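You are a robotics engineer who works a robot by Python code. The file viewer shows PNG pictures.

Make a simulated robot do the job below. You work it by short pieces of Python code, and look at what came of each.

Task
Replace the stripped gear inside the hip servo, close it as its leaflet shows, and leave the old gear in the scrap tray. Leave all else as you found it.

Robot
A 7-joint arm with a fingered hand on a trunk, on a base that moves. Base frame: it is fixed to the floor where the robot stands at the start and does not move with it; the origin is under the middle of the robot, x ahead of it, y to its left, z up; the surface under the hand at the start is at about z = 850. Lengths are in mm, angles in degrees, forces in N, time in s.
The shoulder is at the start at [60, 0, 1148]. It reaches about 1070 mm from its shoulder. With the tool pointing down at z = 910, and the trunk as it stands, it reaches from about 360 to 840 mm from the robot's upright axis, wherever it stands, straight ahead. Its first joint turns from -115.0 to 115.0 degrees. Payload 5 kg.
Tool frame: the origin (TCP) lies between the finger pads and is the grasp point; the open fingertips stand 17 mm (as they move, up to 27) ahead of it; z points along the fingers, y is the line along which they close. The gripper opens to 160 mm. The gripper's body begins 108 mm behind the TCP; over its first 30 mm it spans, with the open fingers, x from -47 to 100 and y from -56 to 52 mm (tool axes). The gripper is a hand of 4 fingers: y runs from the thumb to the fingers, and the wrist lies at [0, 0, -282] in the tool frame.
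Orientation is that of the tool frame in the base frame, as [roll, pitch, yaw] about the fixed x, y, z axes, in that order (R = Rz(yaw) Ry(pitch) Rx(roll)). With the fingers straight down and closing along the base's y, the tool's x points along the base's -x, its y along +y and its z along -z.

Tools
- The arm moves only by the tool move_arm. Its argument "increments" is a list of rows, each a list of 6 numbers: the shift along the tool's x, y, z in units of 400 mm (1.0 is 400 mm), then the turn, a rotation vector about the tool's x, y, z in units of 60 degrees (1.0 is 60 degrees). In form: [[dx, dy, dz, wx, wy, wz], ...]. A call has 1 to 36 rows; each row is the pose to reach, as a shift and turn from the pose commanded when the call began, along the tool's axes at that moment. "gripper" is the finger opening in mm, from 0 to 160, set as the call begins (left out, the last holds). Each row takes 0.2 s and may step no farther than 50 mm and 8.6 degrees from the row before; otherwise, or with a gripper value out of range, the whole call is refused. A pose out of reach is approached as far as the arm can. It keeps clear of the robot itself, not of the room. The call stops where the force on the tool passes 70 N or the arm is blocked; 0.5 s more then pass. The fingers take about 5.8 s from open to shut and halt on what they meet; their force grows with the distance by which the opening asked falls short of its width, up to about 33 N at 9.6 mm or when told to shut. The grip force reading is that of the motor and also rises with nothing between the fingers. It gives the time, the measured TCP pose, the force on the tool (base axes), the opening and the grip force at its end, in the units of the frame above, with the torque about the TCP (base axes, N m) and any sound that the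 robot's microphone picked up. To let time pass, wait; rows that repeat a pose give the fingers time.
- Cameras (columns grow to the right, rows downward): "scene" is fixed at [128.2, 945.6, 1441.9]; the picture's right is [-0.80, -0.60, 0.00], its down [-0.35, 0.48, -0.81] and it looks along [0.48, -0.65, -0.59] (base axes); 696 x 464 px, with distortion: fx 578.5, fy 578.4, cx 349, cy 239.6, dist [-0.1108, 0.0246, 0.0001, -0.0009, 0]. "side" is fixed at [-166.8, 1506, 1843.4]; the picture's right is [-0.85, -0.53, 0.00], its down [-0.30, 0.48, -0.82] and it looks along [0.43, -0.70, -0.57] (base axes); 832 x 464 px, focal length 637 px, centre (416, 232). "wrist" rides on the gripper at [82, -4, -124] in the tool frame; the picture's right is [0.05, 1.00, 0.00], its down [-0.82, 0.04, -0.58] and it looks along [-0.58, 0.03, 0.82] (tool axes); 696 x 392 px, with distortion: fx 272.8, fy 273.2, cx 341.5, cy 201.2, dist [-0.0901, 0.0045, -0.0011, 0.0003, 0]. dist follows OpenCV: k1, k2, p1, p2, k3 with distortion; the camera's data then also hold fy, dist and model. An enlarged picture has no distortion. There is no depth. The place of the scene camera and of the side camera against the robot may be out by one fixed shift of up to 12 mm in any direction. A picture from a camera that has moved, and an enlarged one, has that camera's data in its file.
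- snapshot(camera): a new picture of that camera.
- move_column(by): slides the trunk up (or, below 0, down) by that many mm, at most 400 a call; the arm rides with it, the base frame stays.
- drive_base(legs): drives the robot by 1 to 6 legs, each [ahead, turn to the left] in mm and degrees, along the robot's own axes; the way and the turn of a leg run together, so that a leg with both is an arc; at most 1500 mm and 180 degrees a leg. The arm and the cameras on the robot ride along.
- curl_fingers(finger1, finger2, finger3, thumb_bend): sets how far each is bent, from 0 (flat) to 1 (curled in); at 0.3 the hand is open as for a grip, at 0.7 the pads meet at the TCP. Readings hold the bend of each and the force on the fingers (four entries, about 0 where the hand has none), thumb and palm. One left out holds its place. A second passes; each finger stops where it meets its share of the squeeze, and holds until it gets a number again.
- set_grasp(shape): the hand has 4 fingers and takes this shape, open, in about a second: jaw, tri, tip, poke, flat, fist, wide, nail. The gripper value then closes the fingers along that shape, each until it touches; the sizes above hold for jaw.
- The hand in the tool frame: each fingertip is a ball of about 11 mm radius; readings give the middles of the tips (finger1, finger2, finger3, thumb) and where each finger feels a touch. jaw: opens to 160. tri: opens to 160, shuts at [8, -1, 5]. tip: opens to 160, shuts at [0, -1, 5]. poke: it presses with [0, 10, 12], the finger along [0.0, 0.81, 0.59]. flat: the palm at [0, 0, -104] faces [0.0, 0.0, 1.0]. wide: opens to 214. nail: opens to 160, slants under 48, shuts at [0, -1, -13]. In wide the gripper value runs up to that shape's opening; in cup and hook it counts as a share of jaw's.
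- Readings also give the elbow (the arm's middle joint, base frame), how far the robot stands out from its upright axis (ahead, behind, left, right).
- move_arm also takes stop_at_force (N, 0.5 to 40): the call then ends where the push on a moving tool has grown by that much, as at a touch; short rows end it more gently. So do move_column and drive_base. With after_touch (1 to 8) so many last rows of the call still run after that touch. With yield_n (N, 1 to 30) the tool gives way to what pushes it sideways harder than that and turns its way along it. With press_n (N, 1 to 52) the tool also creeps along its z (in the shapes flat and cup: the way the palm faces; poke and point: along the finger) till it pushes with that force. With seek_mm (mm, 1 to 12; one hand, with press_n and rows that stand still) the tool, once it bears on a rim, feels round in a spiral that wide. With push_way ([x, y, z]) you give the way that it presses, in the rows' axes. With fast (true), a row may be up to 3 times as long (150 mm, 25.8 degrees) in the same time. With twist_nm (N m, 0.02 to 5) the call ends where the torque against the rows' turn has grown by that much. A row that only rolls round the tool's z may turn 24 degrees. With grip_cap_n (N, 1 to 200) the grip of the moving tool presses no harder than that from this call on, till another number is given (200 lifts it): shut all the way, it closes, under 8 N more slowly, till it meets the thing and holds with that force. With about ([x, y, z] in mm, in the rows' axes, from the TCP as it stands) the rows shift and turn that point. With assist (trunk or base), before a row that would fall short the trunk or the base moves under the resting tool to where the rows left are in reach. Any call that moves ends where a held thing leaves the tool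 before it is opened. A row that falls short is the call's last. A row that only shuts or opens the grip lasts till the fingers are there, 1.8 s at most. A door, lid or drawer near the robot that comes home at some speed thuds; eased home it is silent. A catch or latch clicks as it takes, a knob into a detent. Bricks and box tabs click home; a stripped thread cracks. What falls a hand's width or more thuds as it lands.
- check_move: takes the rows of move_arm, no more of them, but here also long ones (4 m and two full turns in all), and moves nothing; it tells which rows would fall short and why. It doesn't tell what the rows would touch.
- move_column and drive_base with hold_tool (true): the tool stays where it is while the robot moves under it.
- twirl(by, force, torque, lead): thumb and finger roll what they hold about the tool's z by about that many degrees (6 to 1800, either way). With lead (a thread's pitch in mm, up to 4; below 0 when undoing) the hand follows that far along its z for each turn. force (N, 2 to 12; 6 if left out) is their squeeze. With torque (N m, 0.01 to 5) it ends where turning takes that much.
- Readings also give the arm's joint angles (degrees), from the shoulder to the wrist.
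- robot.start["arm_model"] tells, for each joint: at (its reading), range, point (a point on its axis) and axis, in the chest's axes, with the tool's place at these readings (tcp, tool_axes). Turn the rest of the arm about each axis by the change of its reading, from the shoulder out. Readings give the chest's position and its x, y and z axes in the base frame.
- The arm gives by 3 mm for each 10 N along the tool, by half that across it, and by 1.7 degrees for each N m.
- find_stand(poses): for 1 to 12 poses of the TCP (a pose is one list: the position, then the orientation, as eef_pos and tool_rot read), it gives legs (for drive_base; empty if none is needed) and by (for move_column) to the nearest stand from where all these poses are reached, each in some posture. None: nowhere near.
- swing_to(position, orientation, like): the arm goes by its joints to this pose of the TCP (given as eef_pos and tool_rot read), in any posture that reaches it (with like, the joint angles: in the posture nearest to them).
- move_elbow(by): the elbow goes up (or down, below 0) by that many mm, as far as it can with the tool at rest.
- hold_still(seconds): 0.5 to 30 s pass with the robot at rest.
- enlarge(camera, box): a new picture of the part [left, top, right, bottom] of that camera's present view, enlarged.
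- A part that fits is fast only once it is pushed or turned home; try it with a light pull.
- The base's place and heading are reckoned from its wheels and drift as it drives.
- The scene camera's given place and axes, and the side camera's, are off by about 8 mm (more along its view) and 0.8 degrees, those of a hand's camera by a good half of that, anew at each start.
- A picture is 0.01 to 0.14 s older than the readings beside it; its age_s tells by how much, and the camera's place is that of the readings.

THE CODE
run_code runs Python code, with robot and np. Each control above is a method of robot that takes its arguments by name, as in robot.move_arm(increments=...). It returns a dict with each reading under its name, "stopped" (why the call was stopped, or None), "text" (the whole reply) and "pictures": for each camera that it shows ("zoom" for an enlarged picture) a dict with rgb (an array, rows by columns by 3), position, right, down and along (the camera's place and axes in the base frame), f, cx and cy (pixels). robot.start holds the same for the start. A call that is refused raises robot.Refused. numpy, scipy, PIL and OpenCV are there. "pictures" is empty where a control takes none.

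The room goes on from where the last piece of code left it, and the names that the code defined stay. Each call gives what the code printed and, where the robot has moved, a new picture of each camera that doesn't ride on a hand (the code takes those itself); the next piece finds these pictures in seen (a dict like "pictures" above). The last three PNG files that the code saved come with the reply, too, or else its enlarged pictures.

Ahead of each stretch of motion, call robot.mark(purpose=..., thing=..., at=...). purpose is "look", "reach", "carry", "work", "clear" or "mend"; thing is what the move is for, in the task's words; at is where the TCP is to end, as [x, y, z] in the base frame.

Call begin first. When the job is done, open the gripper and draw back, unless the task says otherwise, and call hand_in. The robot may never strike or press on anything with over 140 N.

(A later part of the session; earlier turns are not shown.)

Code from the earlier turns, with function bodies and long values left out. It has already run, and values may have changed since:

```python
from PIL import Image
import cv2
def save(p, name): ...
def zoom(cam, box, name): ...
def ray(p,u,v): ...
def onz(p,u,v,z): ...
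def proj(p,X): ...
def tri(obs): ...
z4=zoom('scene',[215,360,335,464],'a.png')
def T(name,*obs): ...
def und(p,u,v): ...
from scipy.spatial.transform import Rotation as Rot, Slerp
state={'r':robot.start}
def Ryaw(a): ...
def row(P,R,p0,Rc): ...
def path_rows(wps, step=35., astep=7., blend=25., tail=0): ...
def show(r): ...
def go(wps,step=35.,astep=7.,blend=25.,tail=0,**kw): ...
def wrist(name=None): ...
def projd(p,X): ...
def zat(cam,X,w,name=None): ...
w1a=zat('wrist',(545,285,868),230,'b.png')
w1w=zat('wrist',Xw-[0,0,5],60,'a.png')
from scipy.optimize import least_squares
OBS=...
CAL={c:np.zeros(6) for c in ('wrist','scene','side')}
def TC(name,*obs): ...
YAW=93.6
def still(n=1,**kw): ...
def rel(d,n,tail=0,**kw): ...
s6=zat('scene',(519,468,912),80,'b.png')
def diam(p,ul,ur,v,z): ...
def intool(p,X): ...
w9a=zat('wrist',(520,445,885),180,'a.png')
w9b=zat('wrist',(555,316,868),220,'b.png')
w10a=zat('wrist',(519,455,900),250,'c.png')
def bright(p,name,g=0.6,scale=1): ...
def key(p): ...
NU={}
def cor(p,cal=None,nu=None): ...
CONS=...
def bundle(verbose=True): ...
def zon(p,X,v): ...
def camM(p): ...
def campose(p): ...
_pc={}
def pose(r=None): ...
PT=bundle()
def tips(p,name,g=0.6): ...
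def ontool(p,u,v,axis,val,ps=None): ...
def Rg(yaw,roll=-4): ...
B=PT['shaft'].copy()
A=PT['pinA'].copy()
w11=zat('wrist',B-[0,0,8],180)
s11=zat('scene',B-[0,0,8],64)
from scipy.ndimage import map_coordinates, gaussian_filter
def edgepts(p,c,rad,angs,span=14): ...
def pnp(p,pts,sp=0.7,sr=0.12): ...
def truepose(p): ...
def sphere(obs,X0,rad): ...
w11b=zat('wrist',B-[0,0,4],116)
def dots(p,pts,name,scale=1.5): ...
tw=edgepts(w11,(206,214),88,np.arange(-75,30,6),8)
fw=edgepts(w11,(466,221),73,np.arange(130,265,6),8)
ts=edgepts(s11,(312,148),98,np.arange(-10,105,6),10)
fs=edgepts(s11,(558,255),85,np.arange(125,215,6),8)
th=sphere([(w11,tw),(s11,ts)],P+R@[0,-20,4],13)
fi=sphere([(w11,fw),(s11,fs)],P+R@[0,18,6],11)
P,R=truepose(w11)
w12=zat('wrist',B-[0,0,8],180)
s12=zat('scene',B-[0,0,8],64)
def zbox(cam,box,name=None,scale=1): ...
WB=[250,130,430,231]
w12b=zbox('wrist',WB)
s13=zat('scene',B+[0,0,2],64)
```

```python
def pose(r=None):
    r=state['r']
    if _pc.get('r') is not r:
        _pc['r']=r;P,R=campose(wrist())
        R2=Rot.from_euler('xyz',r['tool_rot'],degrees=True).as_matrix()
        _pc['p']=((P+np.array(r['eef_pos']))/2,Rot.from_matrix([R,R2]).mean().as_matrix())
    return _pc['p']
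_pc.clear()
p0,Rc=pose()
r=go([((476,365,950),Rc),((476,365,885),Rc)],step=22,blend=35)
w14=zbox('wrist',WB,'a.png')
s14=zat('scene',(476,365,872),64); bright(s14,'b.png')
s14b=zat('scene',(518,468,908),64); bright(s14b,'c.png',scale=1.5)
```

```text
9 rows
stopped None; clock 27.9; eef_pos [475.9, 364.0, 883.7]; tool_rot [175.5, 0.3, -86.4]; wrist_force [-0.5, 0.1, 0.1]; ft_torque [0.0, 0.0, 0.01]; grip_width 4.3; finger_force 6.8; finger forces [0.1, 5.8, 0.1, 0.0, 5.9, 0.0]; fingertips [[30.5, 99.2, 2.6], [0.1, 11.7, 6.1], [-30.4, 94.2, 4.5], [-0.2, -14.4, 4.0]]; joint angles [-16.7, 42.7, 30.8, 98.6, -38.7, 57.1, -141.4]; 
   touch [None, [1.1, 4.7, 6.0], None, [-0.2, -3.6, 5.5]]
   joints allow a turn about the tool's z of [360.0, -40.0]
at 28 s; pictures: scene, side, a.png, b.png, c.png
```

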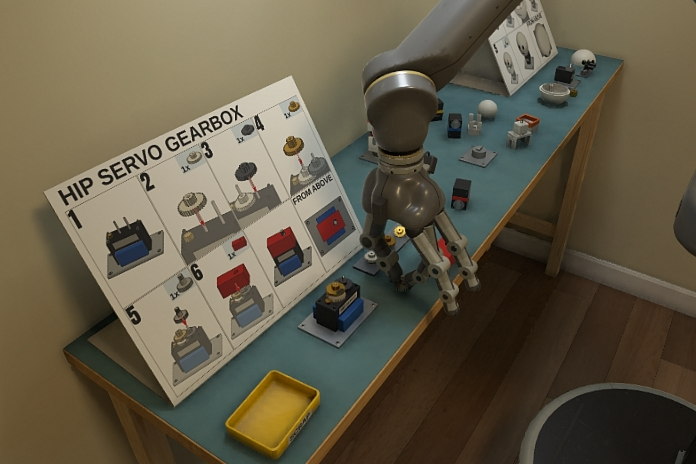

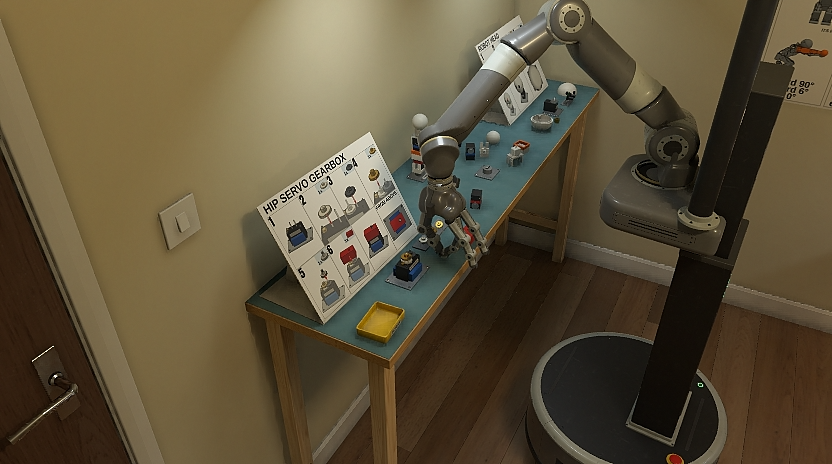

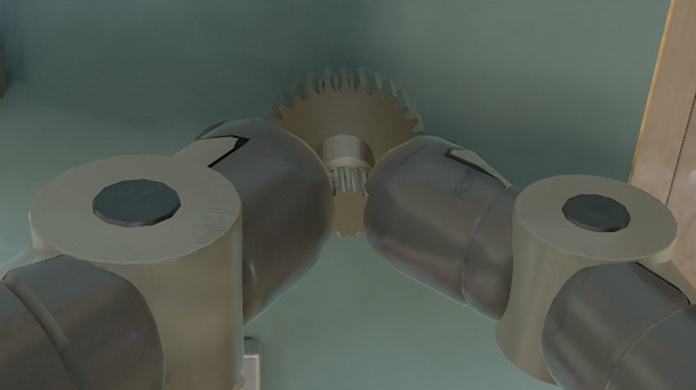

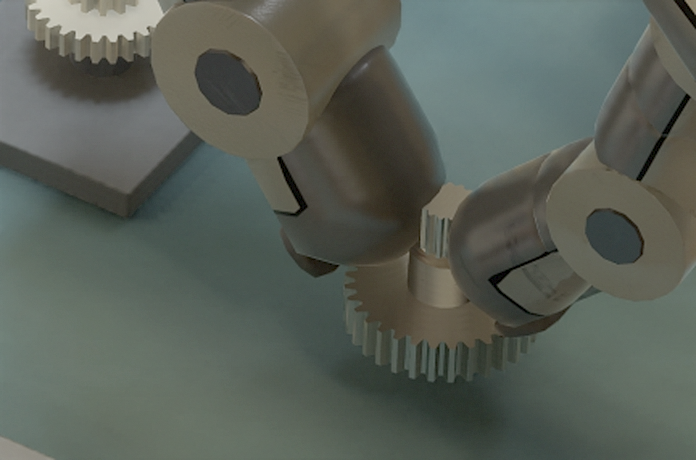

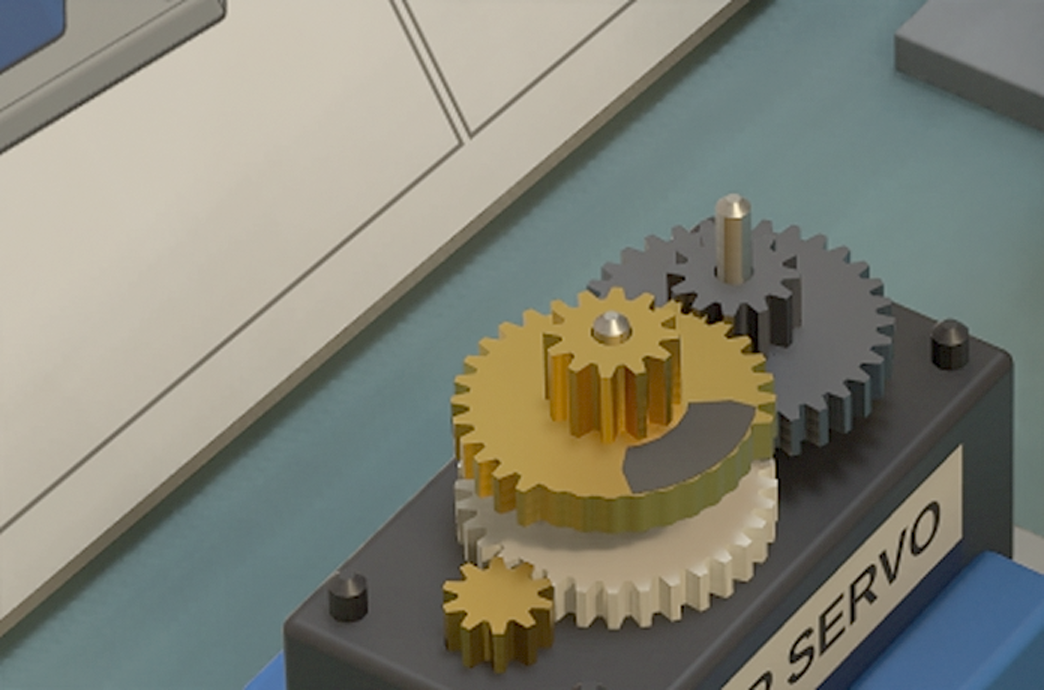

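```python
r=rel([0,0,-12],8,stop_at_force=2)
print(pose()[0])
w15=zbox('wrist',WB,'a.png')
s15=zat('scene',(476,365,872),64); bright(s15,'b.png')
out_park=pose()
```

```text
stopped stopped in row 8: the force on the tool changed by as much as was asked; the commanded pose now lies on the row's line, as far along as the tool got; clock 30.4; eef_pos [476.0, 362.9, 874.4]; tool_rot [175.6, 0.3, -86.5]; wrist_force [-0.2, 0.0, 0.9]; ft_torque [-0.03, 0.03, 0.03]; grip_width 4.3; finger_force 7.2; finger forces [0.0, 6.2, 0.0, 0.0, 6.2, 0.0]; fingertips [[30.5, 99.2, 2.6], [0.1, 11.7, 6.1], [-30.4, 94.2, 4.5], [-0.2, -14.4, 4.0]]; joint angles [-17.0, 43.7, 30.4, 98.6, -39.0, 55.9, -140.6]; 
   touch [None, [1.0, 4.4, 6.8], None, [0.0, -4.0, 4.8]]
   joints allow a turn about the tool's z of [360.0, -40.0]
   stopped in row 8 the force on the tool changed by as much as was asked; the commanded pose now lies on the row's line, as far along as the tool got
[475.8 363.5 874.3]
at 30 s; pictures: scene, side, a.png, b.png
```

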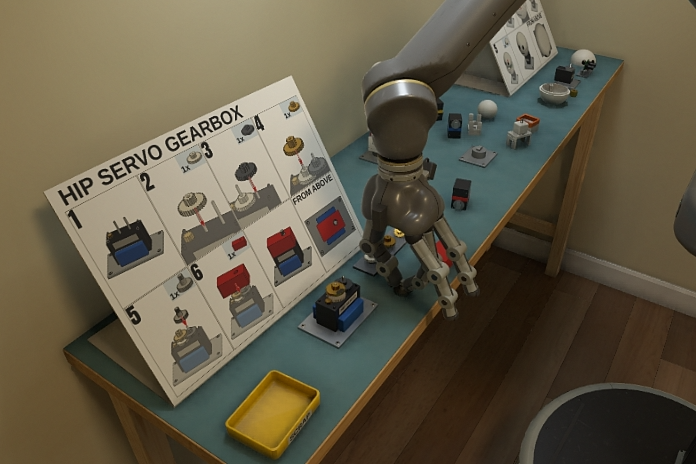

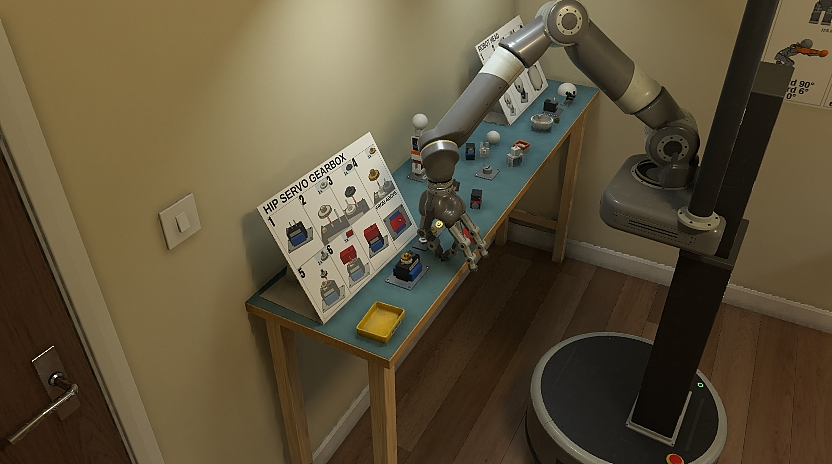

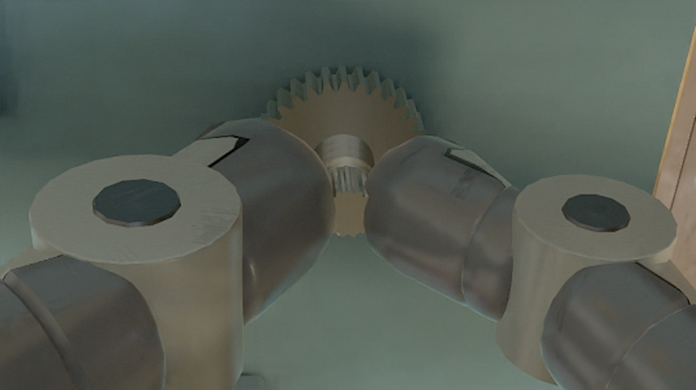

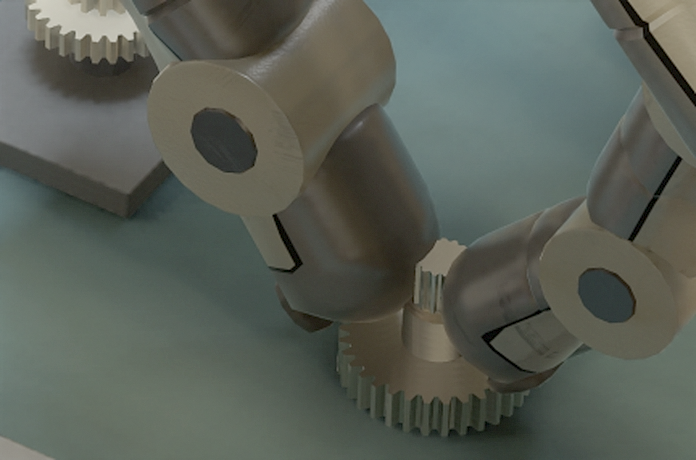

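```python
robot.mark(purpose='clear',thing='output gear',at=[476,364,940])
r=still(1,gripper=16,grip_cap_n=11)
w16=zbox('wrist',WB,'a.png')
p0,Rc=pose()
Rt=Rg(YAW,-2.3); tgtA=np.array([A[0],A[1],908.7])-Rt@[-0.3,0,5.9]
robot.mark(purpose='reach',thing='stripped gear',at=[float(x) for x in tgtA])
r=go([(p0+[0,0,75],Rt),(tgtA+[0,0,36],Rt),(tgtA+[0,0,15],Rt)],step=25,blend=[35,15],gripper=37)
print(pose()[0],tgtA)
w17=zbox('wrist',[250,105,430,206],'b.png')
s17=zat('scene',A-[0,0,5],80); bright(s17,'c.png')
```

```text
stopped None; clock 31.9; eef_pos [476.0, 363.0, 874.1]; tool_rot [175.6, 0.3, -86.4]; wrist_force [-0.3, 0.2, 0.1]; ft_torque [0.03, -0.02, -0.02]; grip_width 14.6; finger_force 0.1; finger forces [0.0, 0.1, 0.1, 0.0, 0.0, 0.0]; fingertips [[30.5, 123.0, -12.8], [0.2, 18.3, 7.4], [-29.8, 122.3, -12.8], [0.2, -20.2, 4.6]]; joint angles [-17.0, 43.7, 30.4, 98.6, -39.0, 55.9, -140.6]; 
   mean force [0.18, 0.43, 0.49]
   joints allow a turn about the tool's z of [360.0, -40.0]
10 rows
stopped None; clock 34.4; eef_pos [515.6, 474.8, 930.1]; tool_rot [177.9, 0.0, -86.5]; wrist_force [-0.1, -0.3, -0.1]; ft_torque [-0.01, 0.01, -0.03]; grip_width 35.9; finger_force 0.0; finger forces [0.1, 0.0, 0.0, 0.0, 0.0, 0.1]; fingertips [[30.1, 124.3, -14.9], [0.5, 28.9, 6.5], [-30.5, 124.7, -15.4], [-0.1, -31.3, 4.5]]; joint angles [-28.0, 50.6, 29.6, 74.2, -44.4, 74.1, -144.4]; 
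   joints allow a turn about the tool's z of [360.0, -30.0]
[516.2 475.3 931. ] [517.5 474.1 914.6]
at 34 s; pictures: scene, side, a.png, b.png, c.png
```

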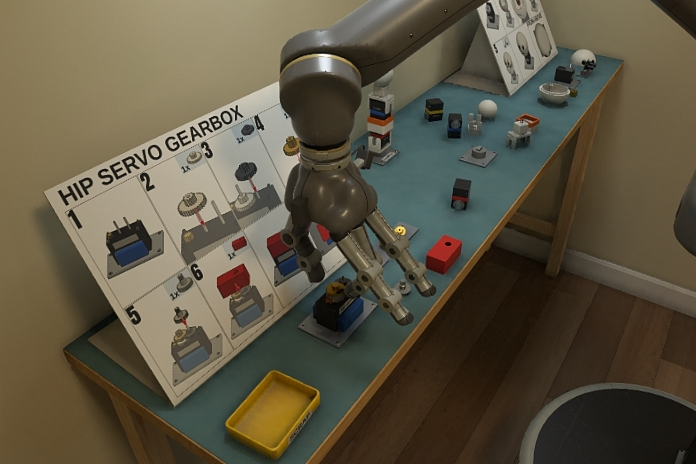

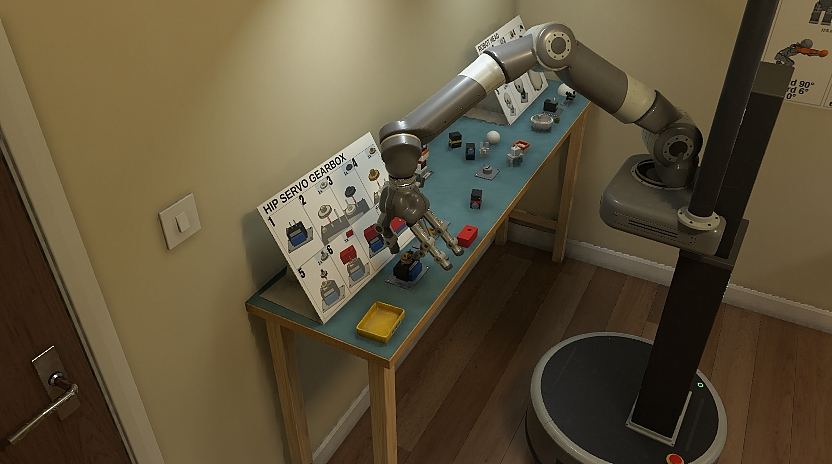

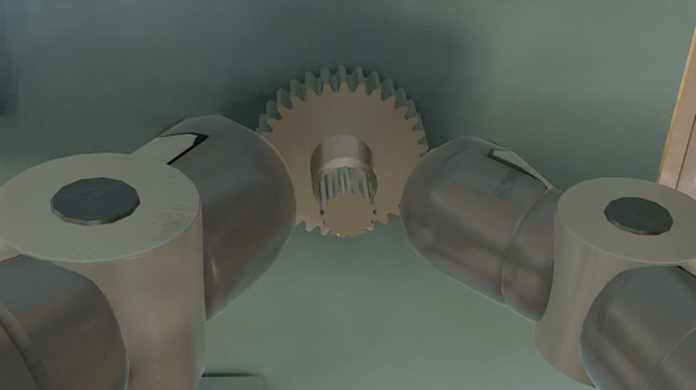

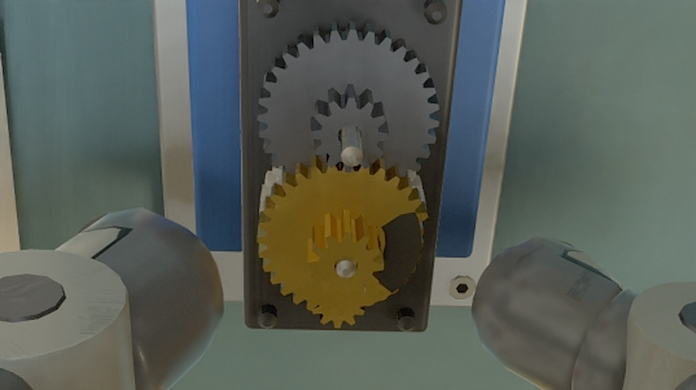

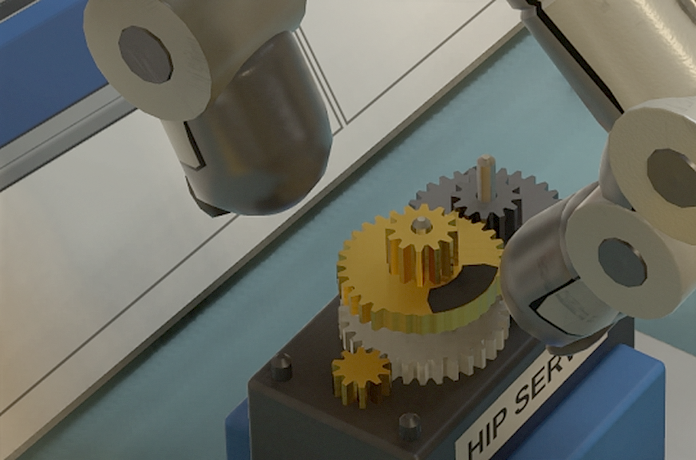

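```python
def crop(p,items,name,half=24,k=6,g=0.6,cols=4):
    ims=[]
    im=(255*(p['rgb']/255.)**g).astype(np.uint8);im=cv2.copyMakeBorder(im,half,half,half,half,cv2.BORDER_CONSTANT)
    for u,v in items:
        ui,vi=int(round(u)),int(round(v))
        c=cv2.resize(im[vi:vi+2*half+1,ui:ui+2*half+1],None,fx=k,fy=k,interpolation=cv2.INTER_CUBIC)
        x,y=int((half+u-ui+.5)*k),int((half+v-vi+.5)*k)
        cv2.drawMarker(c,(x,y),(255,0,0),cv2.MARKER_CROSS,8,1);ims.append(c)
    while len(ims)%cols and len(ims)>cols: ims.append(ims[0]*0)
    Image.fromarray(np.vstack([np.hstack(ims[i:i+cols]) for i in range(0,len(ims),cols)])).save(name)
pts17=[('d3',436.5,17),('d1',267,323),('d2',406.5,325),('pinA',345,270),('S3',461.5,288.5),('pinB',351,157),('d4',269.5,12)]
crop(w17,[q[1:] for q in pts17],'a.png',k=5)
crop(s14b,[(611/1.5,316/1.5),(733/1.5,199/1.5),(348/1.5,576/1.5),(951/1.5,323/1.5)],'b.png',k=5)
crop(s17,[(280,357),(411,416),(421,219),(486,157)],'c.png',k=5)
```

```text
at 34 s; pictures: a.png, b.png, c.png
```

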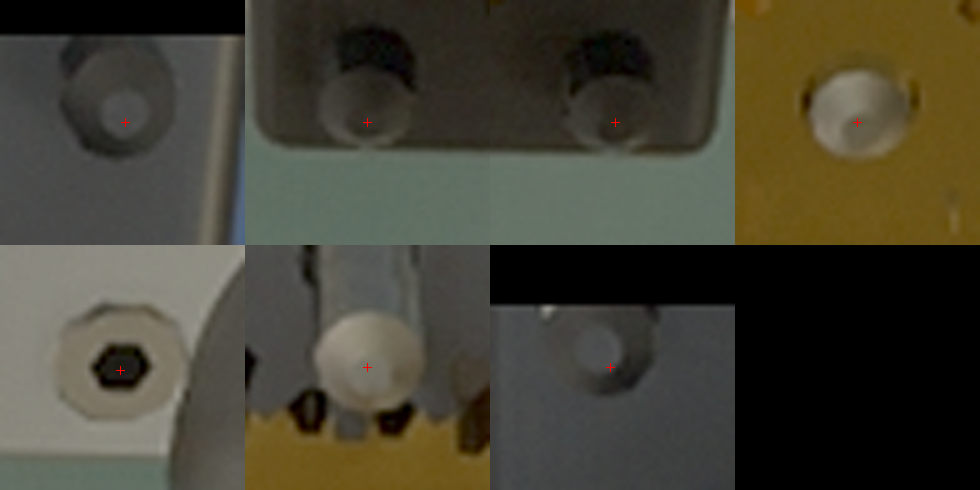

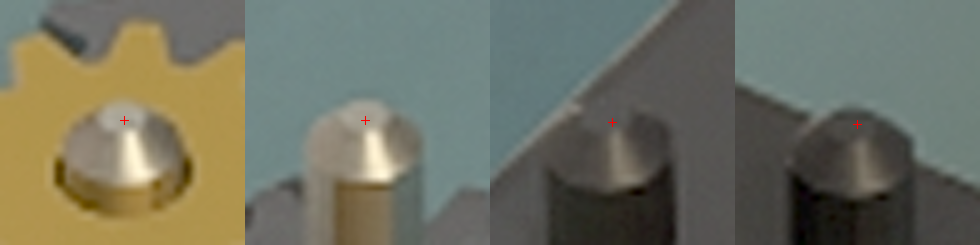

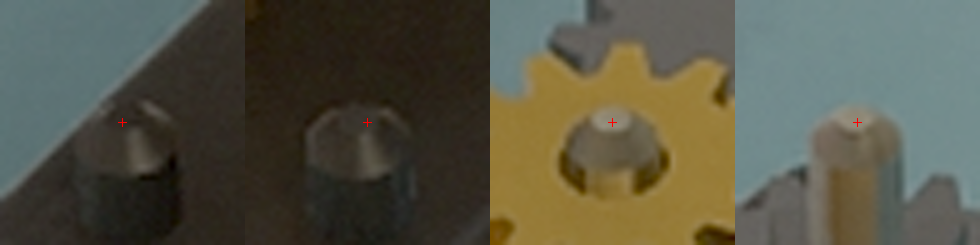

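```python
for n,u,v in [('d3',436.3,14.7),('d1',266.8,322),('d2',406,324),('pinA',345,270.3),('S3',461.5,287.8),('pinB',351.8,158.3),('d4',267,8.3)]:
    OBS.setdefault(n,[]).append((w17,u,v))
OBS['pinA']+=[(s14b,407.1,209.7),(s17,420.8,218.4)]
OBS['pinB']+=[(s14b,488.7,131.3),(s17,485.8,156.6)]
OBS['d1']+=[(s14b,231.2,383.3),(s17,280.5,356)]
OBS['d2']+=[(s17,409.5,415.3)]
OBS['d3']+=[(s14b,633.5,215.5)]
OBS['d4']+=[(w9a,296,206),(w10a,304,143)]
import inspect
def bundle(verbose=False):
    names=list(OBS)
    keys=list(dict.fromkeys(key(p) for n in names for p,u,v in OBS[n] if p['cam']=='wrist'))
    X0=np.concatenate([CAL[c] for c in CAL]+[tri([(cor(p),u,v) for p,u,v in OBS[n]])[0] for n in names]+[NU.get(k,np.zeros(6)) for k in keys])
    o=18+3*len(names)
    def f(x):
        cal={c:x[6*i:6*i+6] for i,c in enumerate(CAL)};res=[];cache={}
        nu={k:x[o+6*i:o+6*i+6] for i,k in enumerate(keys)}
        P={n:x[18+3*j:21+3*j] for j,n in enumerate(names)}
        for n in names:
            for p,u,v in OBS[n]:
                if id(p) not in cache: cache[id(p)]=cor(p,cal,nu)
                res+=list((proj(cache[id(p)],P[n])-[u,v])/0.8)
        for c in CONS: res+=list(np.atleast_1d(c(P,nu)))
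        for k in keys: res+=list(nu[k]/[.6,.6,.6,.1,.1,.1])
        res+=list(cal['wrist']/[3,3,4,.4,.4,.4])+list(cal['scene']/[10,10,12,.7,.7,.7])+list(cal['side']/[10,10,12,.7,.7,.7])
        return np.array(res)
    s=least_squares(f,X0)
    sig=np.sqrt(np.diag(np.linalg.inv(s.jac.T@s.jac)))
    for i,c in enumerate(CAL): CAL[c]=s.x[6*i:6*i+6]; print(c,np.round(CAL[c],2).tolist(),np.round(sig[6*i:6*i+6],2).tolist())
    for i,k in enumerate(keys):
        NU[k]=s.x[o+6*i:o+6*i+6]
        if verbose: print([float(a) for a in k[:3]],np.round(NU[k],2).tolist())
    P={n:s.x[18+3*j:21+3*j] for j,n in enumerate(names)}
    for j,n in enumerate(names): print(n,np.round(P[n],2).tolist(),sig[18+3*j:21+3*j],np.round(max(np.abs(proj(cor(p),P[n])-[u,v]).max() for p,u,v in OBS[n]),1))
    print('cost',2*s.cost,len(s.fun)-len(s.x))
    return P
CONS+=[lambda P,nu:(P['pinB'][:2]-P['shaft'][:2])/0.2, lambda P,nu:np.diff([P[k][2] for k in ('d1','d2','d3','d4')])/0.05, lambda P,nu:np.diff([P[k][2] for k in ('S1','S2','S3','S4')])/0.05, lambda P,nu:np.diff([P[k][2] for k in ('c1','c2','c3')])/0.2]
PT=bundle()
A=PT['pinA'].copy();B=PT['pinB'].copy()
print('brass: pinion top',zon(s6,A,236),'wheel top',zon(s6,A,272),'wheel bottom',zon(s6,A,291))
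P,R=truepose(w17);print(P,pose()[0])
tw=edgepts(w17,(135,295),89,np.arange(-70,40,6),8); fw=edgepts(w17,(546,310),73,np.arange(130,255,6),8)
ts=edgepts(s17,(254,137),78,np.arange(-10,105,6),8); fs=edgepts(s17,(569,270),68,np.arange(125,205,6),8)
dots(w17,np.r_[tw,fw],'a.png');dots(s17,np.r_[ts,fs],'b.png')
th=sphere([(w17,tw),(s17,ts)],P+R@[0,-30,4],13);fi=sphere([(w17,fw),(s17,fs)],P+R@[0,29,6],11)
print(th,fi);print(R.T@(th[0][:3]-P),R.T@(fi[0][:3]-P),R.T@(A-P))
```

```text
wrist [0.86, 0.89, 0.81, -0.27, 0.09, -0.18] [0.47, 0.86, 0.75, 0.08, 0.11, 0.11]
scene [1.8, -6.42, 7.29, -0.35, -1.01, -0.24] [2.0, 1.98, 2.75, 0.12, 0.13, 0.12]
side [-4.77, -5.48, 7.87, -0.28, -0.31, -0.06] [3.89, 3.64, 5.26, 0.13, 0.14, 0.15]
S1 [550.84, 425.15, 855.72] [0.4 0.8 0.7] 1.3
S2 [490.87, 421.13, 855.73] [0.4 0.7 0.7] 1.0
S3 [484.6, 513.05, 855.74] [0.5 0.9 0.7] 0.9
S4 [544.38, 517.18, 855.74] [0.5 1.  0.7] 0.4
shaft [518.54, 456.29, 932.64] [0.4 0.8 0.7] 1.5
white [551.32, 341.24, 872.71] [0.4 0.7 0.8] 0.5
brass [554.73, 291.25, 874.47] [0.4 0.7 0.8] 0.9
small [553.85, 256.81, 869.25] [0.5 0.6 0.8] 0.9
peg [558.06, 241.36, 869.29] [0.5 0.6 0.8] 1.3
c1 [579.02, 218.02, 854.7] [0.6 0.7 0.8] 1.5
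c2 [529.86, 364.62, 854.61] [0.4 0.7 0.7] 1.7
c3 [569.06, 367.51, 854.64] [0.4 0.8 0.8] 0.7
pinA [517.38, 474.39, 919.63] [0.4 0.9 0.7] 1.5
d1 [528.44, 496.98, 900.31] [0.5 0.9 0.7] 2.3
d2 [503.41, 495.34, 900.31] [0.4 0.9 0.7] 1.9
d3 [507.01, 440.4, 900.35] [0.4 0.8 0.7] 2.1
tbl [484.91, 415.44, 849.97] [0.4 0.8 0.7] 0.3
pinB [518.53, 456.11, 919.75] [0.4 0.8 0.7] 0.6
d4 [531.84, 442.17, 900.34] [0.4 0.8 0.7] 2.0
cost 167.86067612546603 169
brass: pinion top 917.8 wheel top 910.2 wheel bottom 906.1
[517.  476.2 931.7] [516.2 475.3 931. ]
(array([547.8, 479.1, 923.9,  12.3]), np.float64(0.24118455497114563)) (array([487.8, 475.5, 923.9,  10.1]), np.float64(0.4256509819281556))
[ -1.  -31.2   6.6] [-1.1 28.9  8.9] [ 1.8 -0.7 12. ]
at 34 s; pictures: a.png, b.png
```

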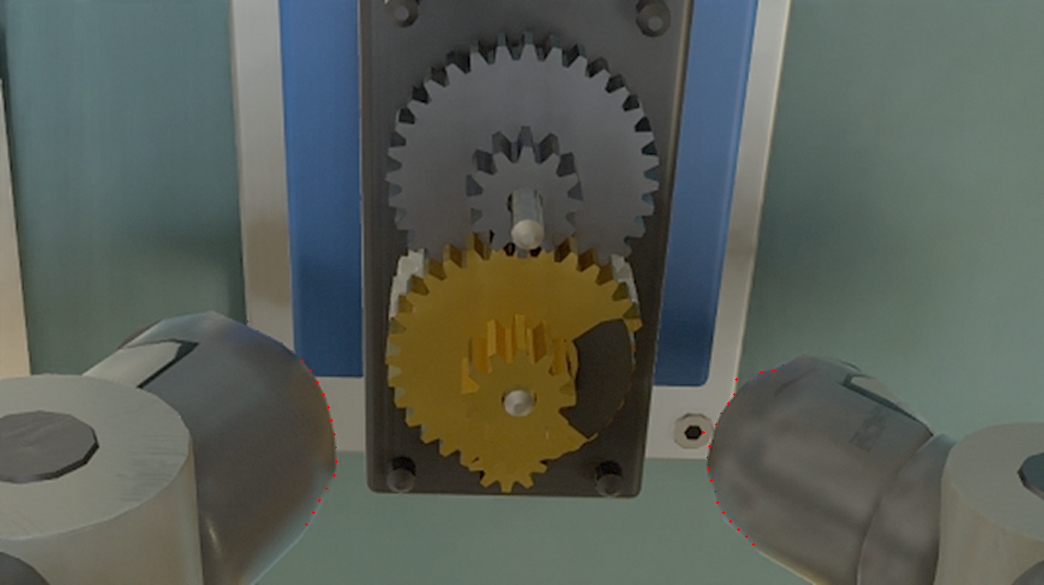

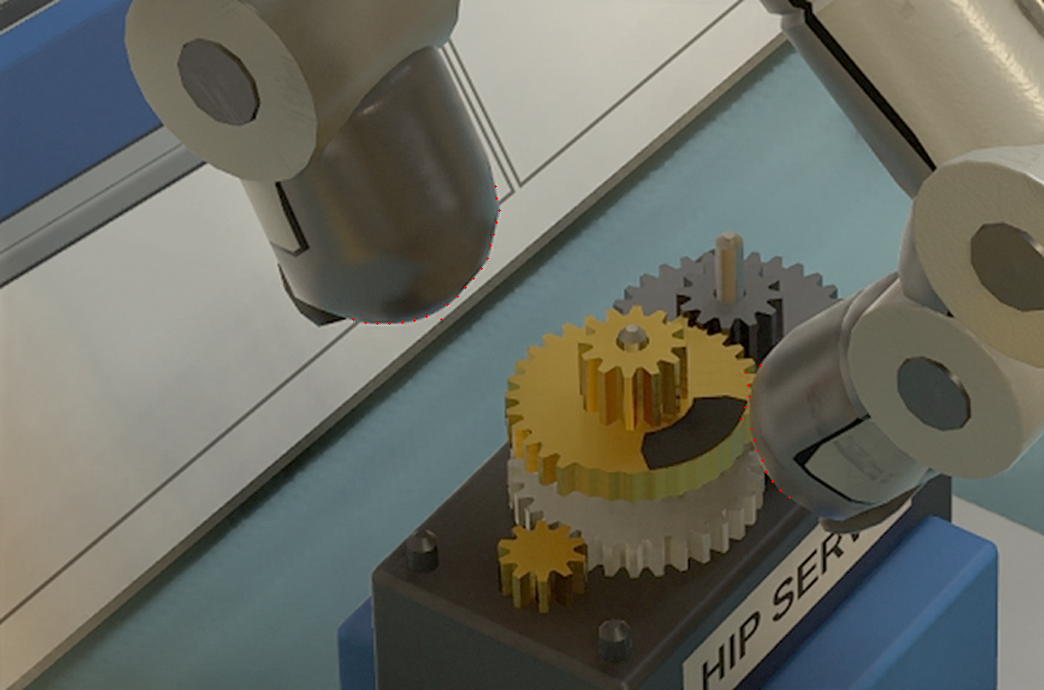

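```python
p0,Rc=pose()
r=go([(p0+[0.6,-2.1,-16.5],Rc)],step=7)
print(pose()[0])
w18=zbox('wrist',[250,105,430,206],'b.png')
s18=zat('scene',A-[0,0,8],80); bright(s18,'c.png')
w18b=zbox('wrist',WB,'a.png')
print({k:proj(cor(w18),PT[k]) for k in ('d1','d2','d3','d4','pinA','pinB')})
```

```text
5 rows
stopped None; clock 35.9; eef_pos [516.9, 472.7, 913.9]; tool_rot [177.9, 0.1, -86.5]; wrist_force [0.9, 0.3, 0.0]; ft_torque [-0.01, -0.03, -0.04]; grip_width 35.9; finger_force 0.1; finger forces [0.1, 0.1, 0.0, 0.0, 0.1, 0.1]; fingertips [[30.1, 124.3, -14.9], [0.5, 28.9, 6.5], [-30.5, 124.7, -15.4], [-0.1, -31.3, 4.5]]; joint angles [-27.8, 51.7, 29.4, 74.9, -44.4, 72.0, -143.6]; 
   joints allow a turn about the tool's z of [360.0, -30.0]
[518.  473.2 913.8]
{'d1': array([274.8, 393.2]), 'd2': array([424.8, 396.2]), 'd3': array([461.7,  74.5]), 'd4': array([279. ,  68.5]), 'pinA': array([362.1, 352.9]), 'pinB': array([370.6, 236.6])}
at 36 s; pictures: scene, side, b.png, c.png, a.png
```

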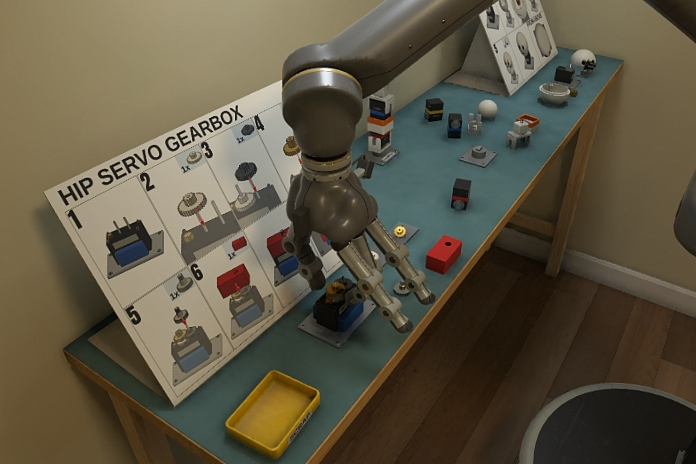

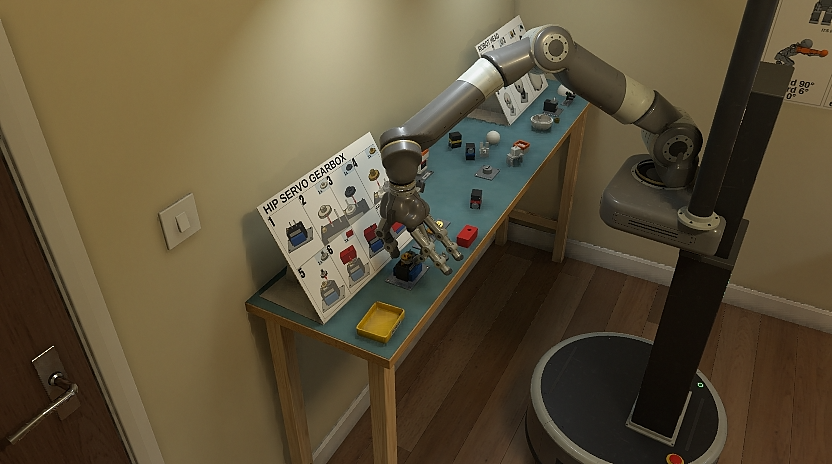

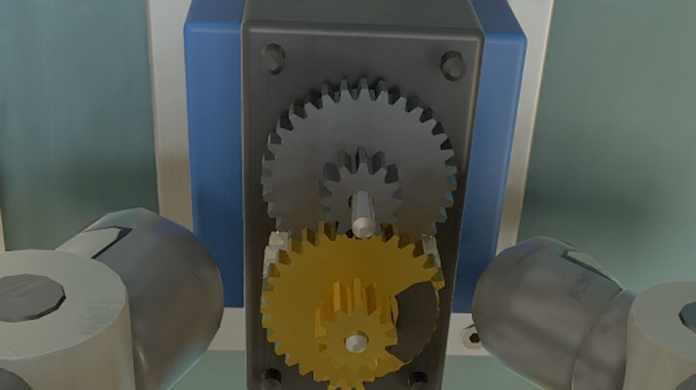

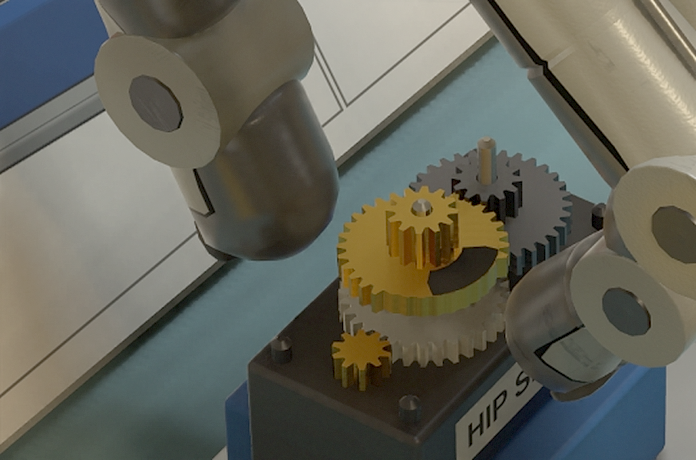

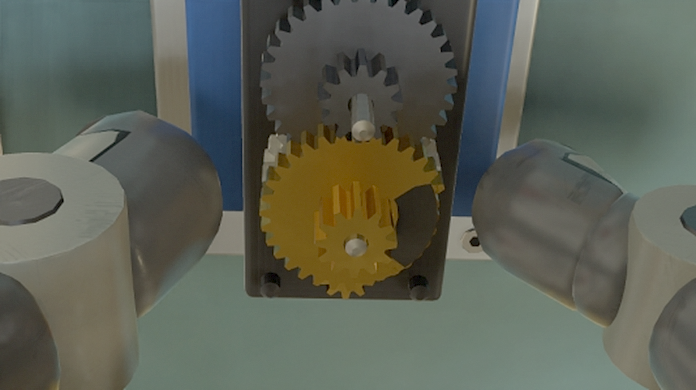

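```python
pnp(w18,[('d3',454,68),('d4',272,61),('pinA',356,344),('pinB',364,229)])
print(truepose(w18)[0])
r=still(1,gripper=22,grip_cap_n=200)
w19=zbox('wrist',WB,'a.png')
s19=zat('scene',A-[0,0,8],80); bright(s19,'b.png')
```

```text
pnp [-0.93, 0.49, 1.14, 0.0, 0.04, -0.03] [ 0.5 -0.6  0.5  0.5 -0.3  0.9 -0.5 -0.6]
[518.2 474.1 914.8]
stopped None; clock 37.2; eef_pos [516.4, 472.8, 913.4]; tool_rot [177.9, 0.1, -86.5]; wrist_force [-0.8, -0.2, 0.6]; ft_torque [0.0, -0.02, 0.0]; grip_width 23.2; finger_force 6.4; finger forces [0.0, 8.0, 0.0, 0.1, 7.4, 0.0]; fingertips [[30.2, 108.1, -1.9], [0.2, 21.2, 5.8], [-29.3, 113.1, -4.7], [0.7, -22.8, 2.2]]; joint angles [-27.8, 51.7, 29.4, 75.0, -44.4, 71.9, -143.5]; 
   mean force [-0.45, 0.13, 0.08]
   touch [None, [-0.2, 12.8, 6.2], None, [-0.2, -13.1, 3.1]]
   joints allow a turn about the tool's z of [360.0, -30.0]
at 37 s; pictures: scene, side, a.png, b.png
```

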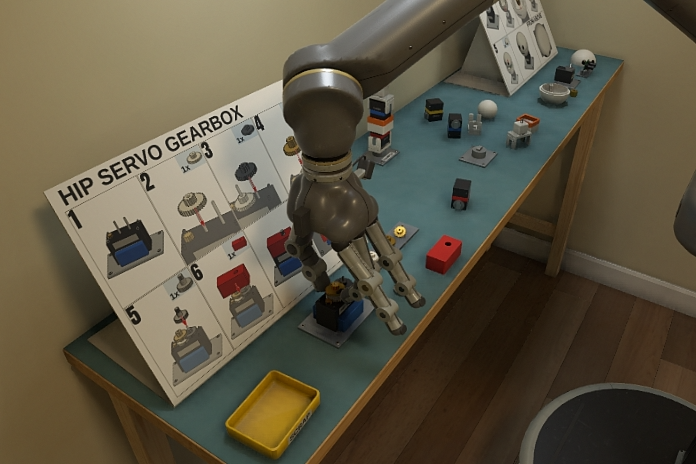

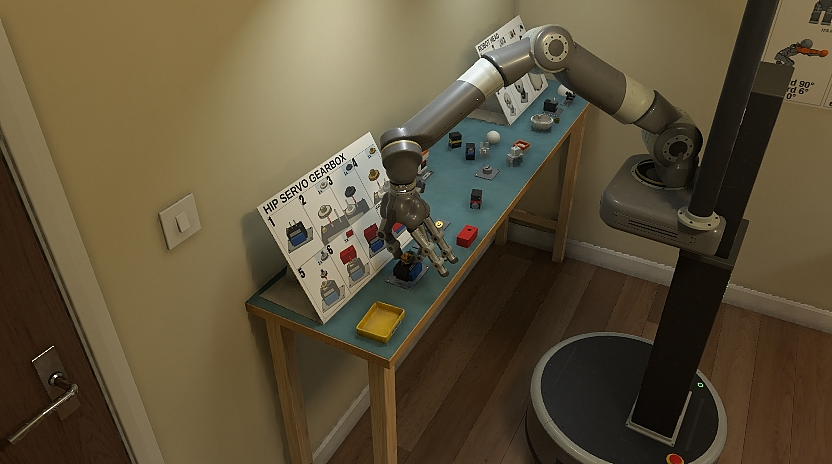

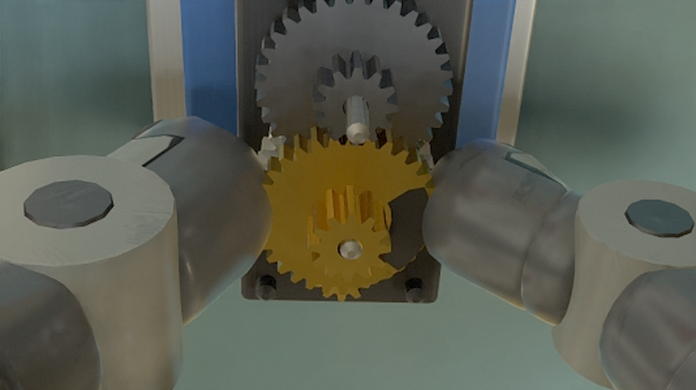

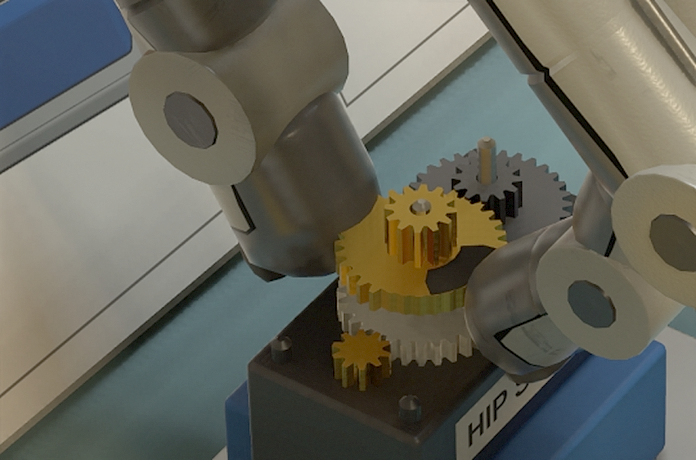

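```python
print('tray',[onz(cor(z4),*q,872) for q in [(345,38),(548,135),(345,405),(128,288)]])
robot.mark(purpose='carry',thing='stripped gear',at=[466,655,877])
r=rel([0,0,24],7,stop_at_force=6)
w20=zbox('wrist',WB,'a.png')
s20=zat('scene',A-[0,0,2],80); bright(s20,'b.png')
w20t=zat('wrist',(466,655,862),160); bright(w20t,'c.png')
print(pose()[0])
```

```text
tray [array([511.6, 610.1, 872. ]), array([440.2, 600.8, 872. ]), array([426.6, 699.2, 872. ]), array([497.9, 709.3, 872. ])]
stopped None; clock 38.9; eef_pos [517.1, 473.0, 936.5]; tool_rot [178.0, 0.0, -86.5]; wrist_force [0.2, 0.4, -0.4]; ft_torque [0.05, 0.02, -0.02]; grip_width 23.4; finger_force 3.9; finger forces [0.0, 3.6, 0.0, 0.0, 3.7, 0.0]; fingertips [[30.1, 114.6, -4.6], [0.2, 21.2, 5.8], [-29.5, 105.8, -1.4], [-0.1, -24.5, 3.6]]; joint angles [-27.7, 49.9, 29.7, 74.4, -44.3, 74.5, -144.8]; 
   touch [None, [-1.1, 13.0, 5.5], None, [-0.1, -13.4, 3.9]]
   joints allow a turn about the tool's z of [360.0, -30.0]
[517.6 473.8 937.4]
at 39 s; pictures: scene, side, a.png, b.png, c.png
```

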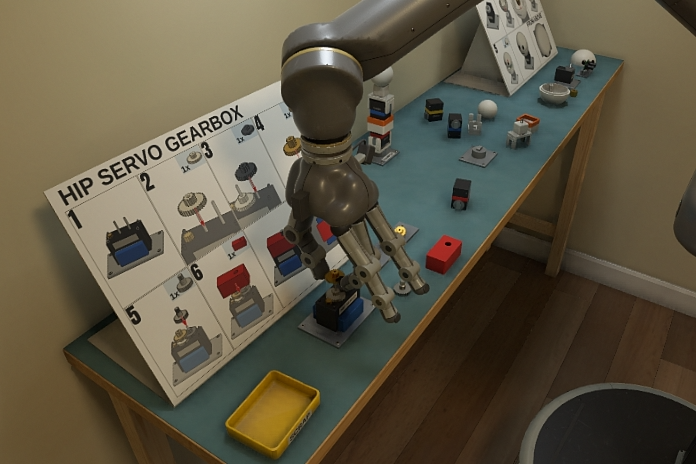

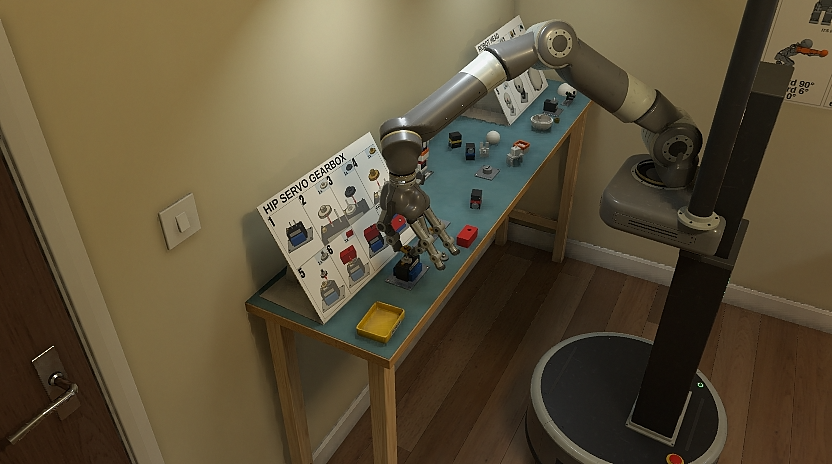

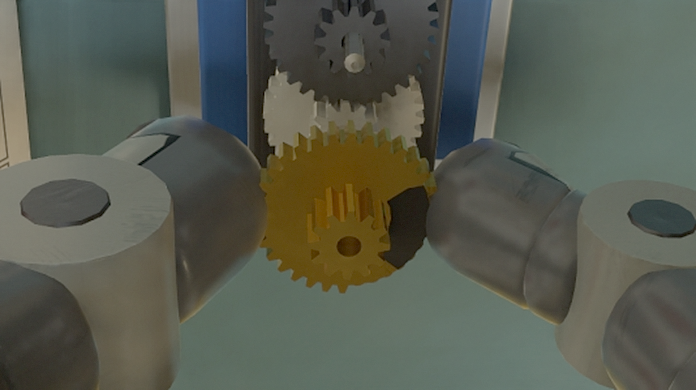

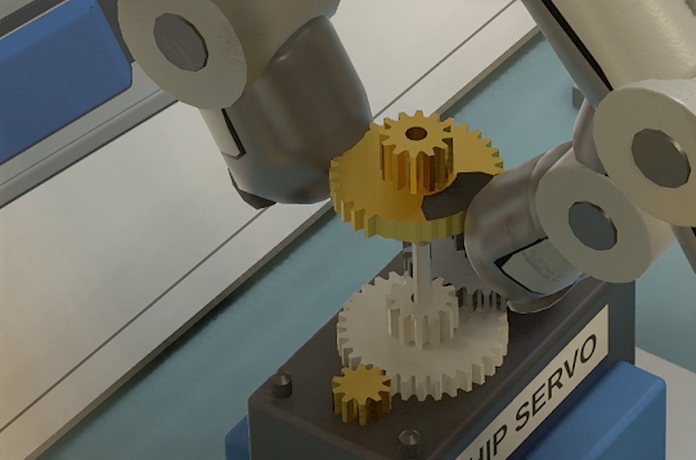

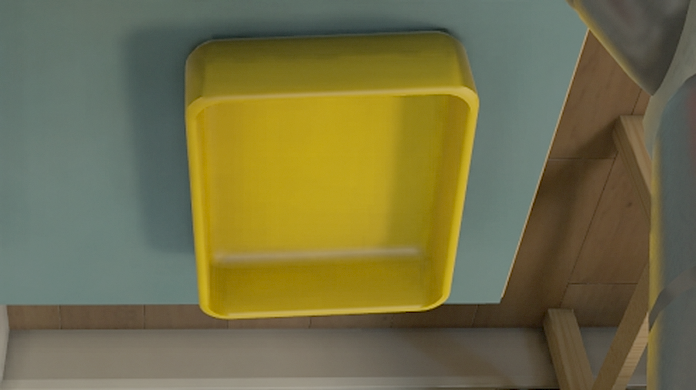

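```python
def fitrect(obs,x0):
    # obs: (pic,u,v,side) side in +x,-x,+y,-y ; params cx,cy,z,yaw,hw,hl
    def f(x):
        res=[];a=np.radians(x[3]);ex=np.array([np.cos(a),np.sin(a)]);ey=np.array([-np.sin(a),np.cos(a)])
        for p,u,v,s in obs:
            q=onz(cor(p),u,v,x[2])[:2]-x[:2]
            res.append({'+x':q@ex-x[4],'-x':q@ex+x[4],'+y':q@ey-x[5],'-y':q@ey+x[5]}[s])
        return res
    s=least_squares(f,x0);return s.x,s.fun
o=[(w20t,230,95,'-y'),(w20t,440,87,'-y'),(w20t,230,319,'+y'),(w20t,420,311,'+y'),(w20t,187,120,'+x'),(w20t,200,300,'+x'),(w20t,478,112,'-x'),(w20t,448,292,'-x'),
(z4,318,64,'+x'),(z4,142,268,'+x'),(z4,368,49,'-y'),(z4,528,124,'-y'),(z4,537,157,'-x'),(z4,364,386,'-x'),(z4,146,297,'+y'),(z4,320,393,'+y')]
tray,res=fitrect(o,[469,655,872,8,36,50]);print(tray,res)
print('leaflet corner',TC('lf',(w9b,262,130),(w1a,289,286),(w1w,48,89)))
p0,Rc=pose()
print(robot.check_move(increments=[row((490,570,945),Rg(50,-2.3),p0,Rc),row((469,655,925),Rg(8,-2.3),p0,Rc),row((469,655,876),Rg(8,-2.3),p0,Rc),row((469,655,950),Rg(8,-2.3),p0,Rc),row((500,450,980),Rg(30,-2.3),p0,Rc),row((555,291,930),Rg(50,-2.3),p0,Rc),row((555,291,872),Rg(50,-2.3),p0,Rc)])['text'])
```

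```text
[469.2 655.6 872.9   7.7  37.1  50. ] [ 0.2  0.2  0.4  0.3  0.8  0.8  0.5  1.1 -0.6 -1.1 -0.1 -0.3 -0.8 -0.7
 -0.4 -0.2]
lf [587.1 302.2 854.3] [0.1 0.1 0.1]
leaflet corner [587.1 302.2 854.3]
every row is in reach
fingertips at the last pose, as now bent (base frame): [[449.0, 340.0, 881.0], [539.0, 303.0, 867.0], [494.0, 381.0, 877.0], [574.0, 275.0, 867.0]]
at 39 s; pictures: scene, side
```

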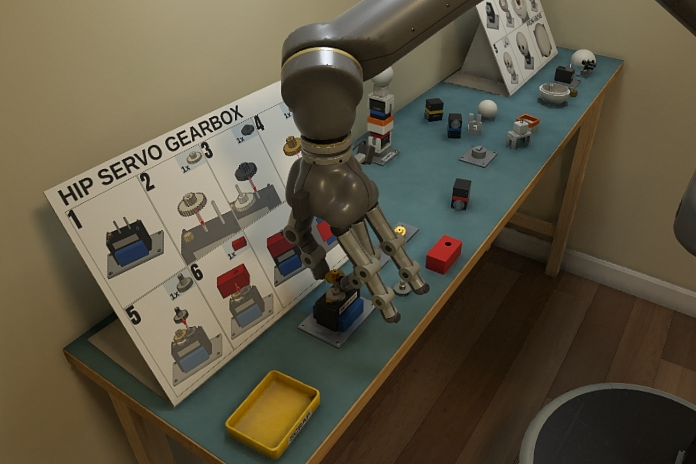

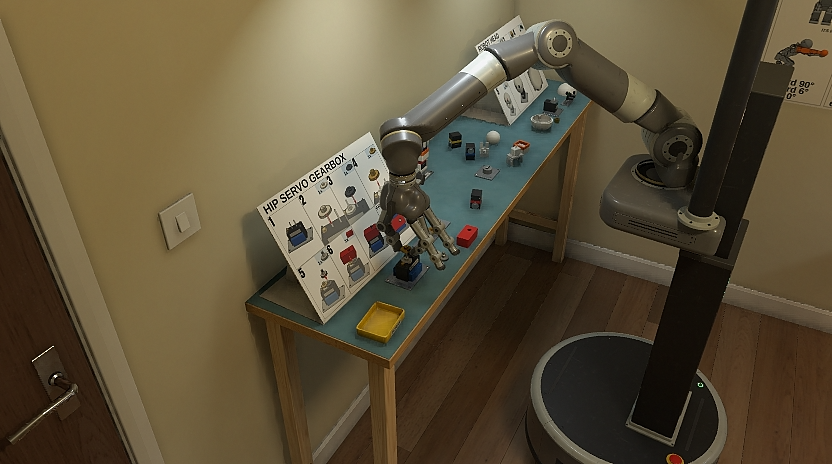

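```python
robot.mark(purpose='carry',thing='stripped gear',at=[469.4,655,878])
r=go([((500,540,955),Rg(72,-2.3)),((469.4,655,925),Rg(25,-2.3)),((469.4,655,900),Rg(25,-2.3))],step=25,astep=6.5,blend=[30,12])
print(pose()[0])
w21=wrist('a.png')
s21=zat('scene',(469,655,880),150); bright(s21,'b.png')
s21b=zat('scene',A-[0,0,10],64); bright(s21b,'c.png',scale=1.5)
```

```text
14 rows
stopped None; clock 42.3; eef_pos [467.1, 655.8, 898.5]; tool_rot [178.0, 0.0, -154.9]; wrist_force [0.6, 0.1, 0.8]; ft_torque [0.0, 0.01, 0.0]; grip_width 23.4; finger_force 4.4; finger forces [0.0, 3.5, 0.0, 0.0, 3.5, 0.0]; fingertips [[30.1, 114.6, -4.6], [0.2, 21.2, 5.8], [-29.5, 105.8, -1.4], [-0.1, -24.5, 3.6]]; joint angles [-52.4, 70.1, 16.3, 35.9, -39.8, 88.1, -79.3]; 
   touch [None, [0.3, 12.8, 5.5], None, [-0.1, -13.4, 5.2]]
   joints allow a turn about the tool's z of [270.0, -90.0]
[467.7 655.9 899. ]
at 42 s; pictures: scene, side, a.png, b.png, c.png
```

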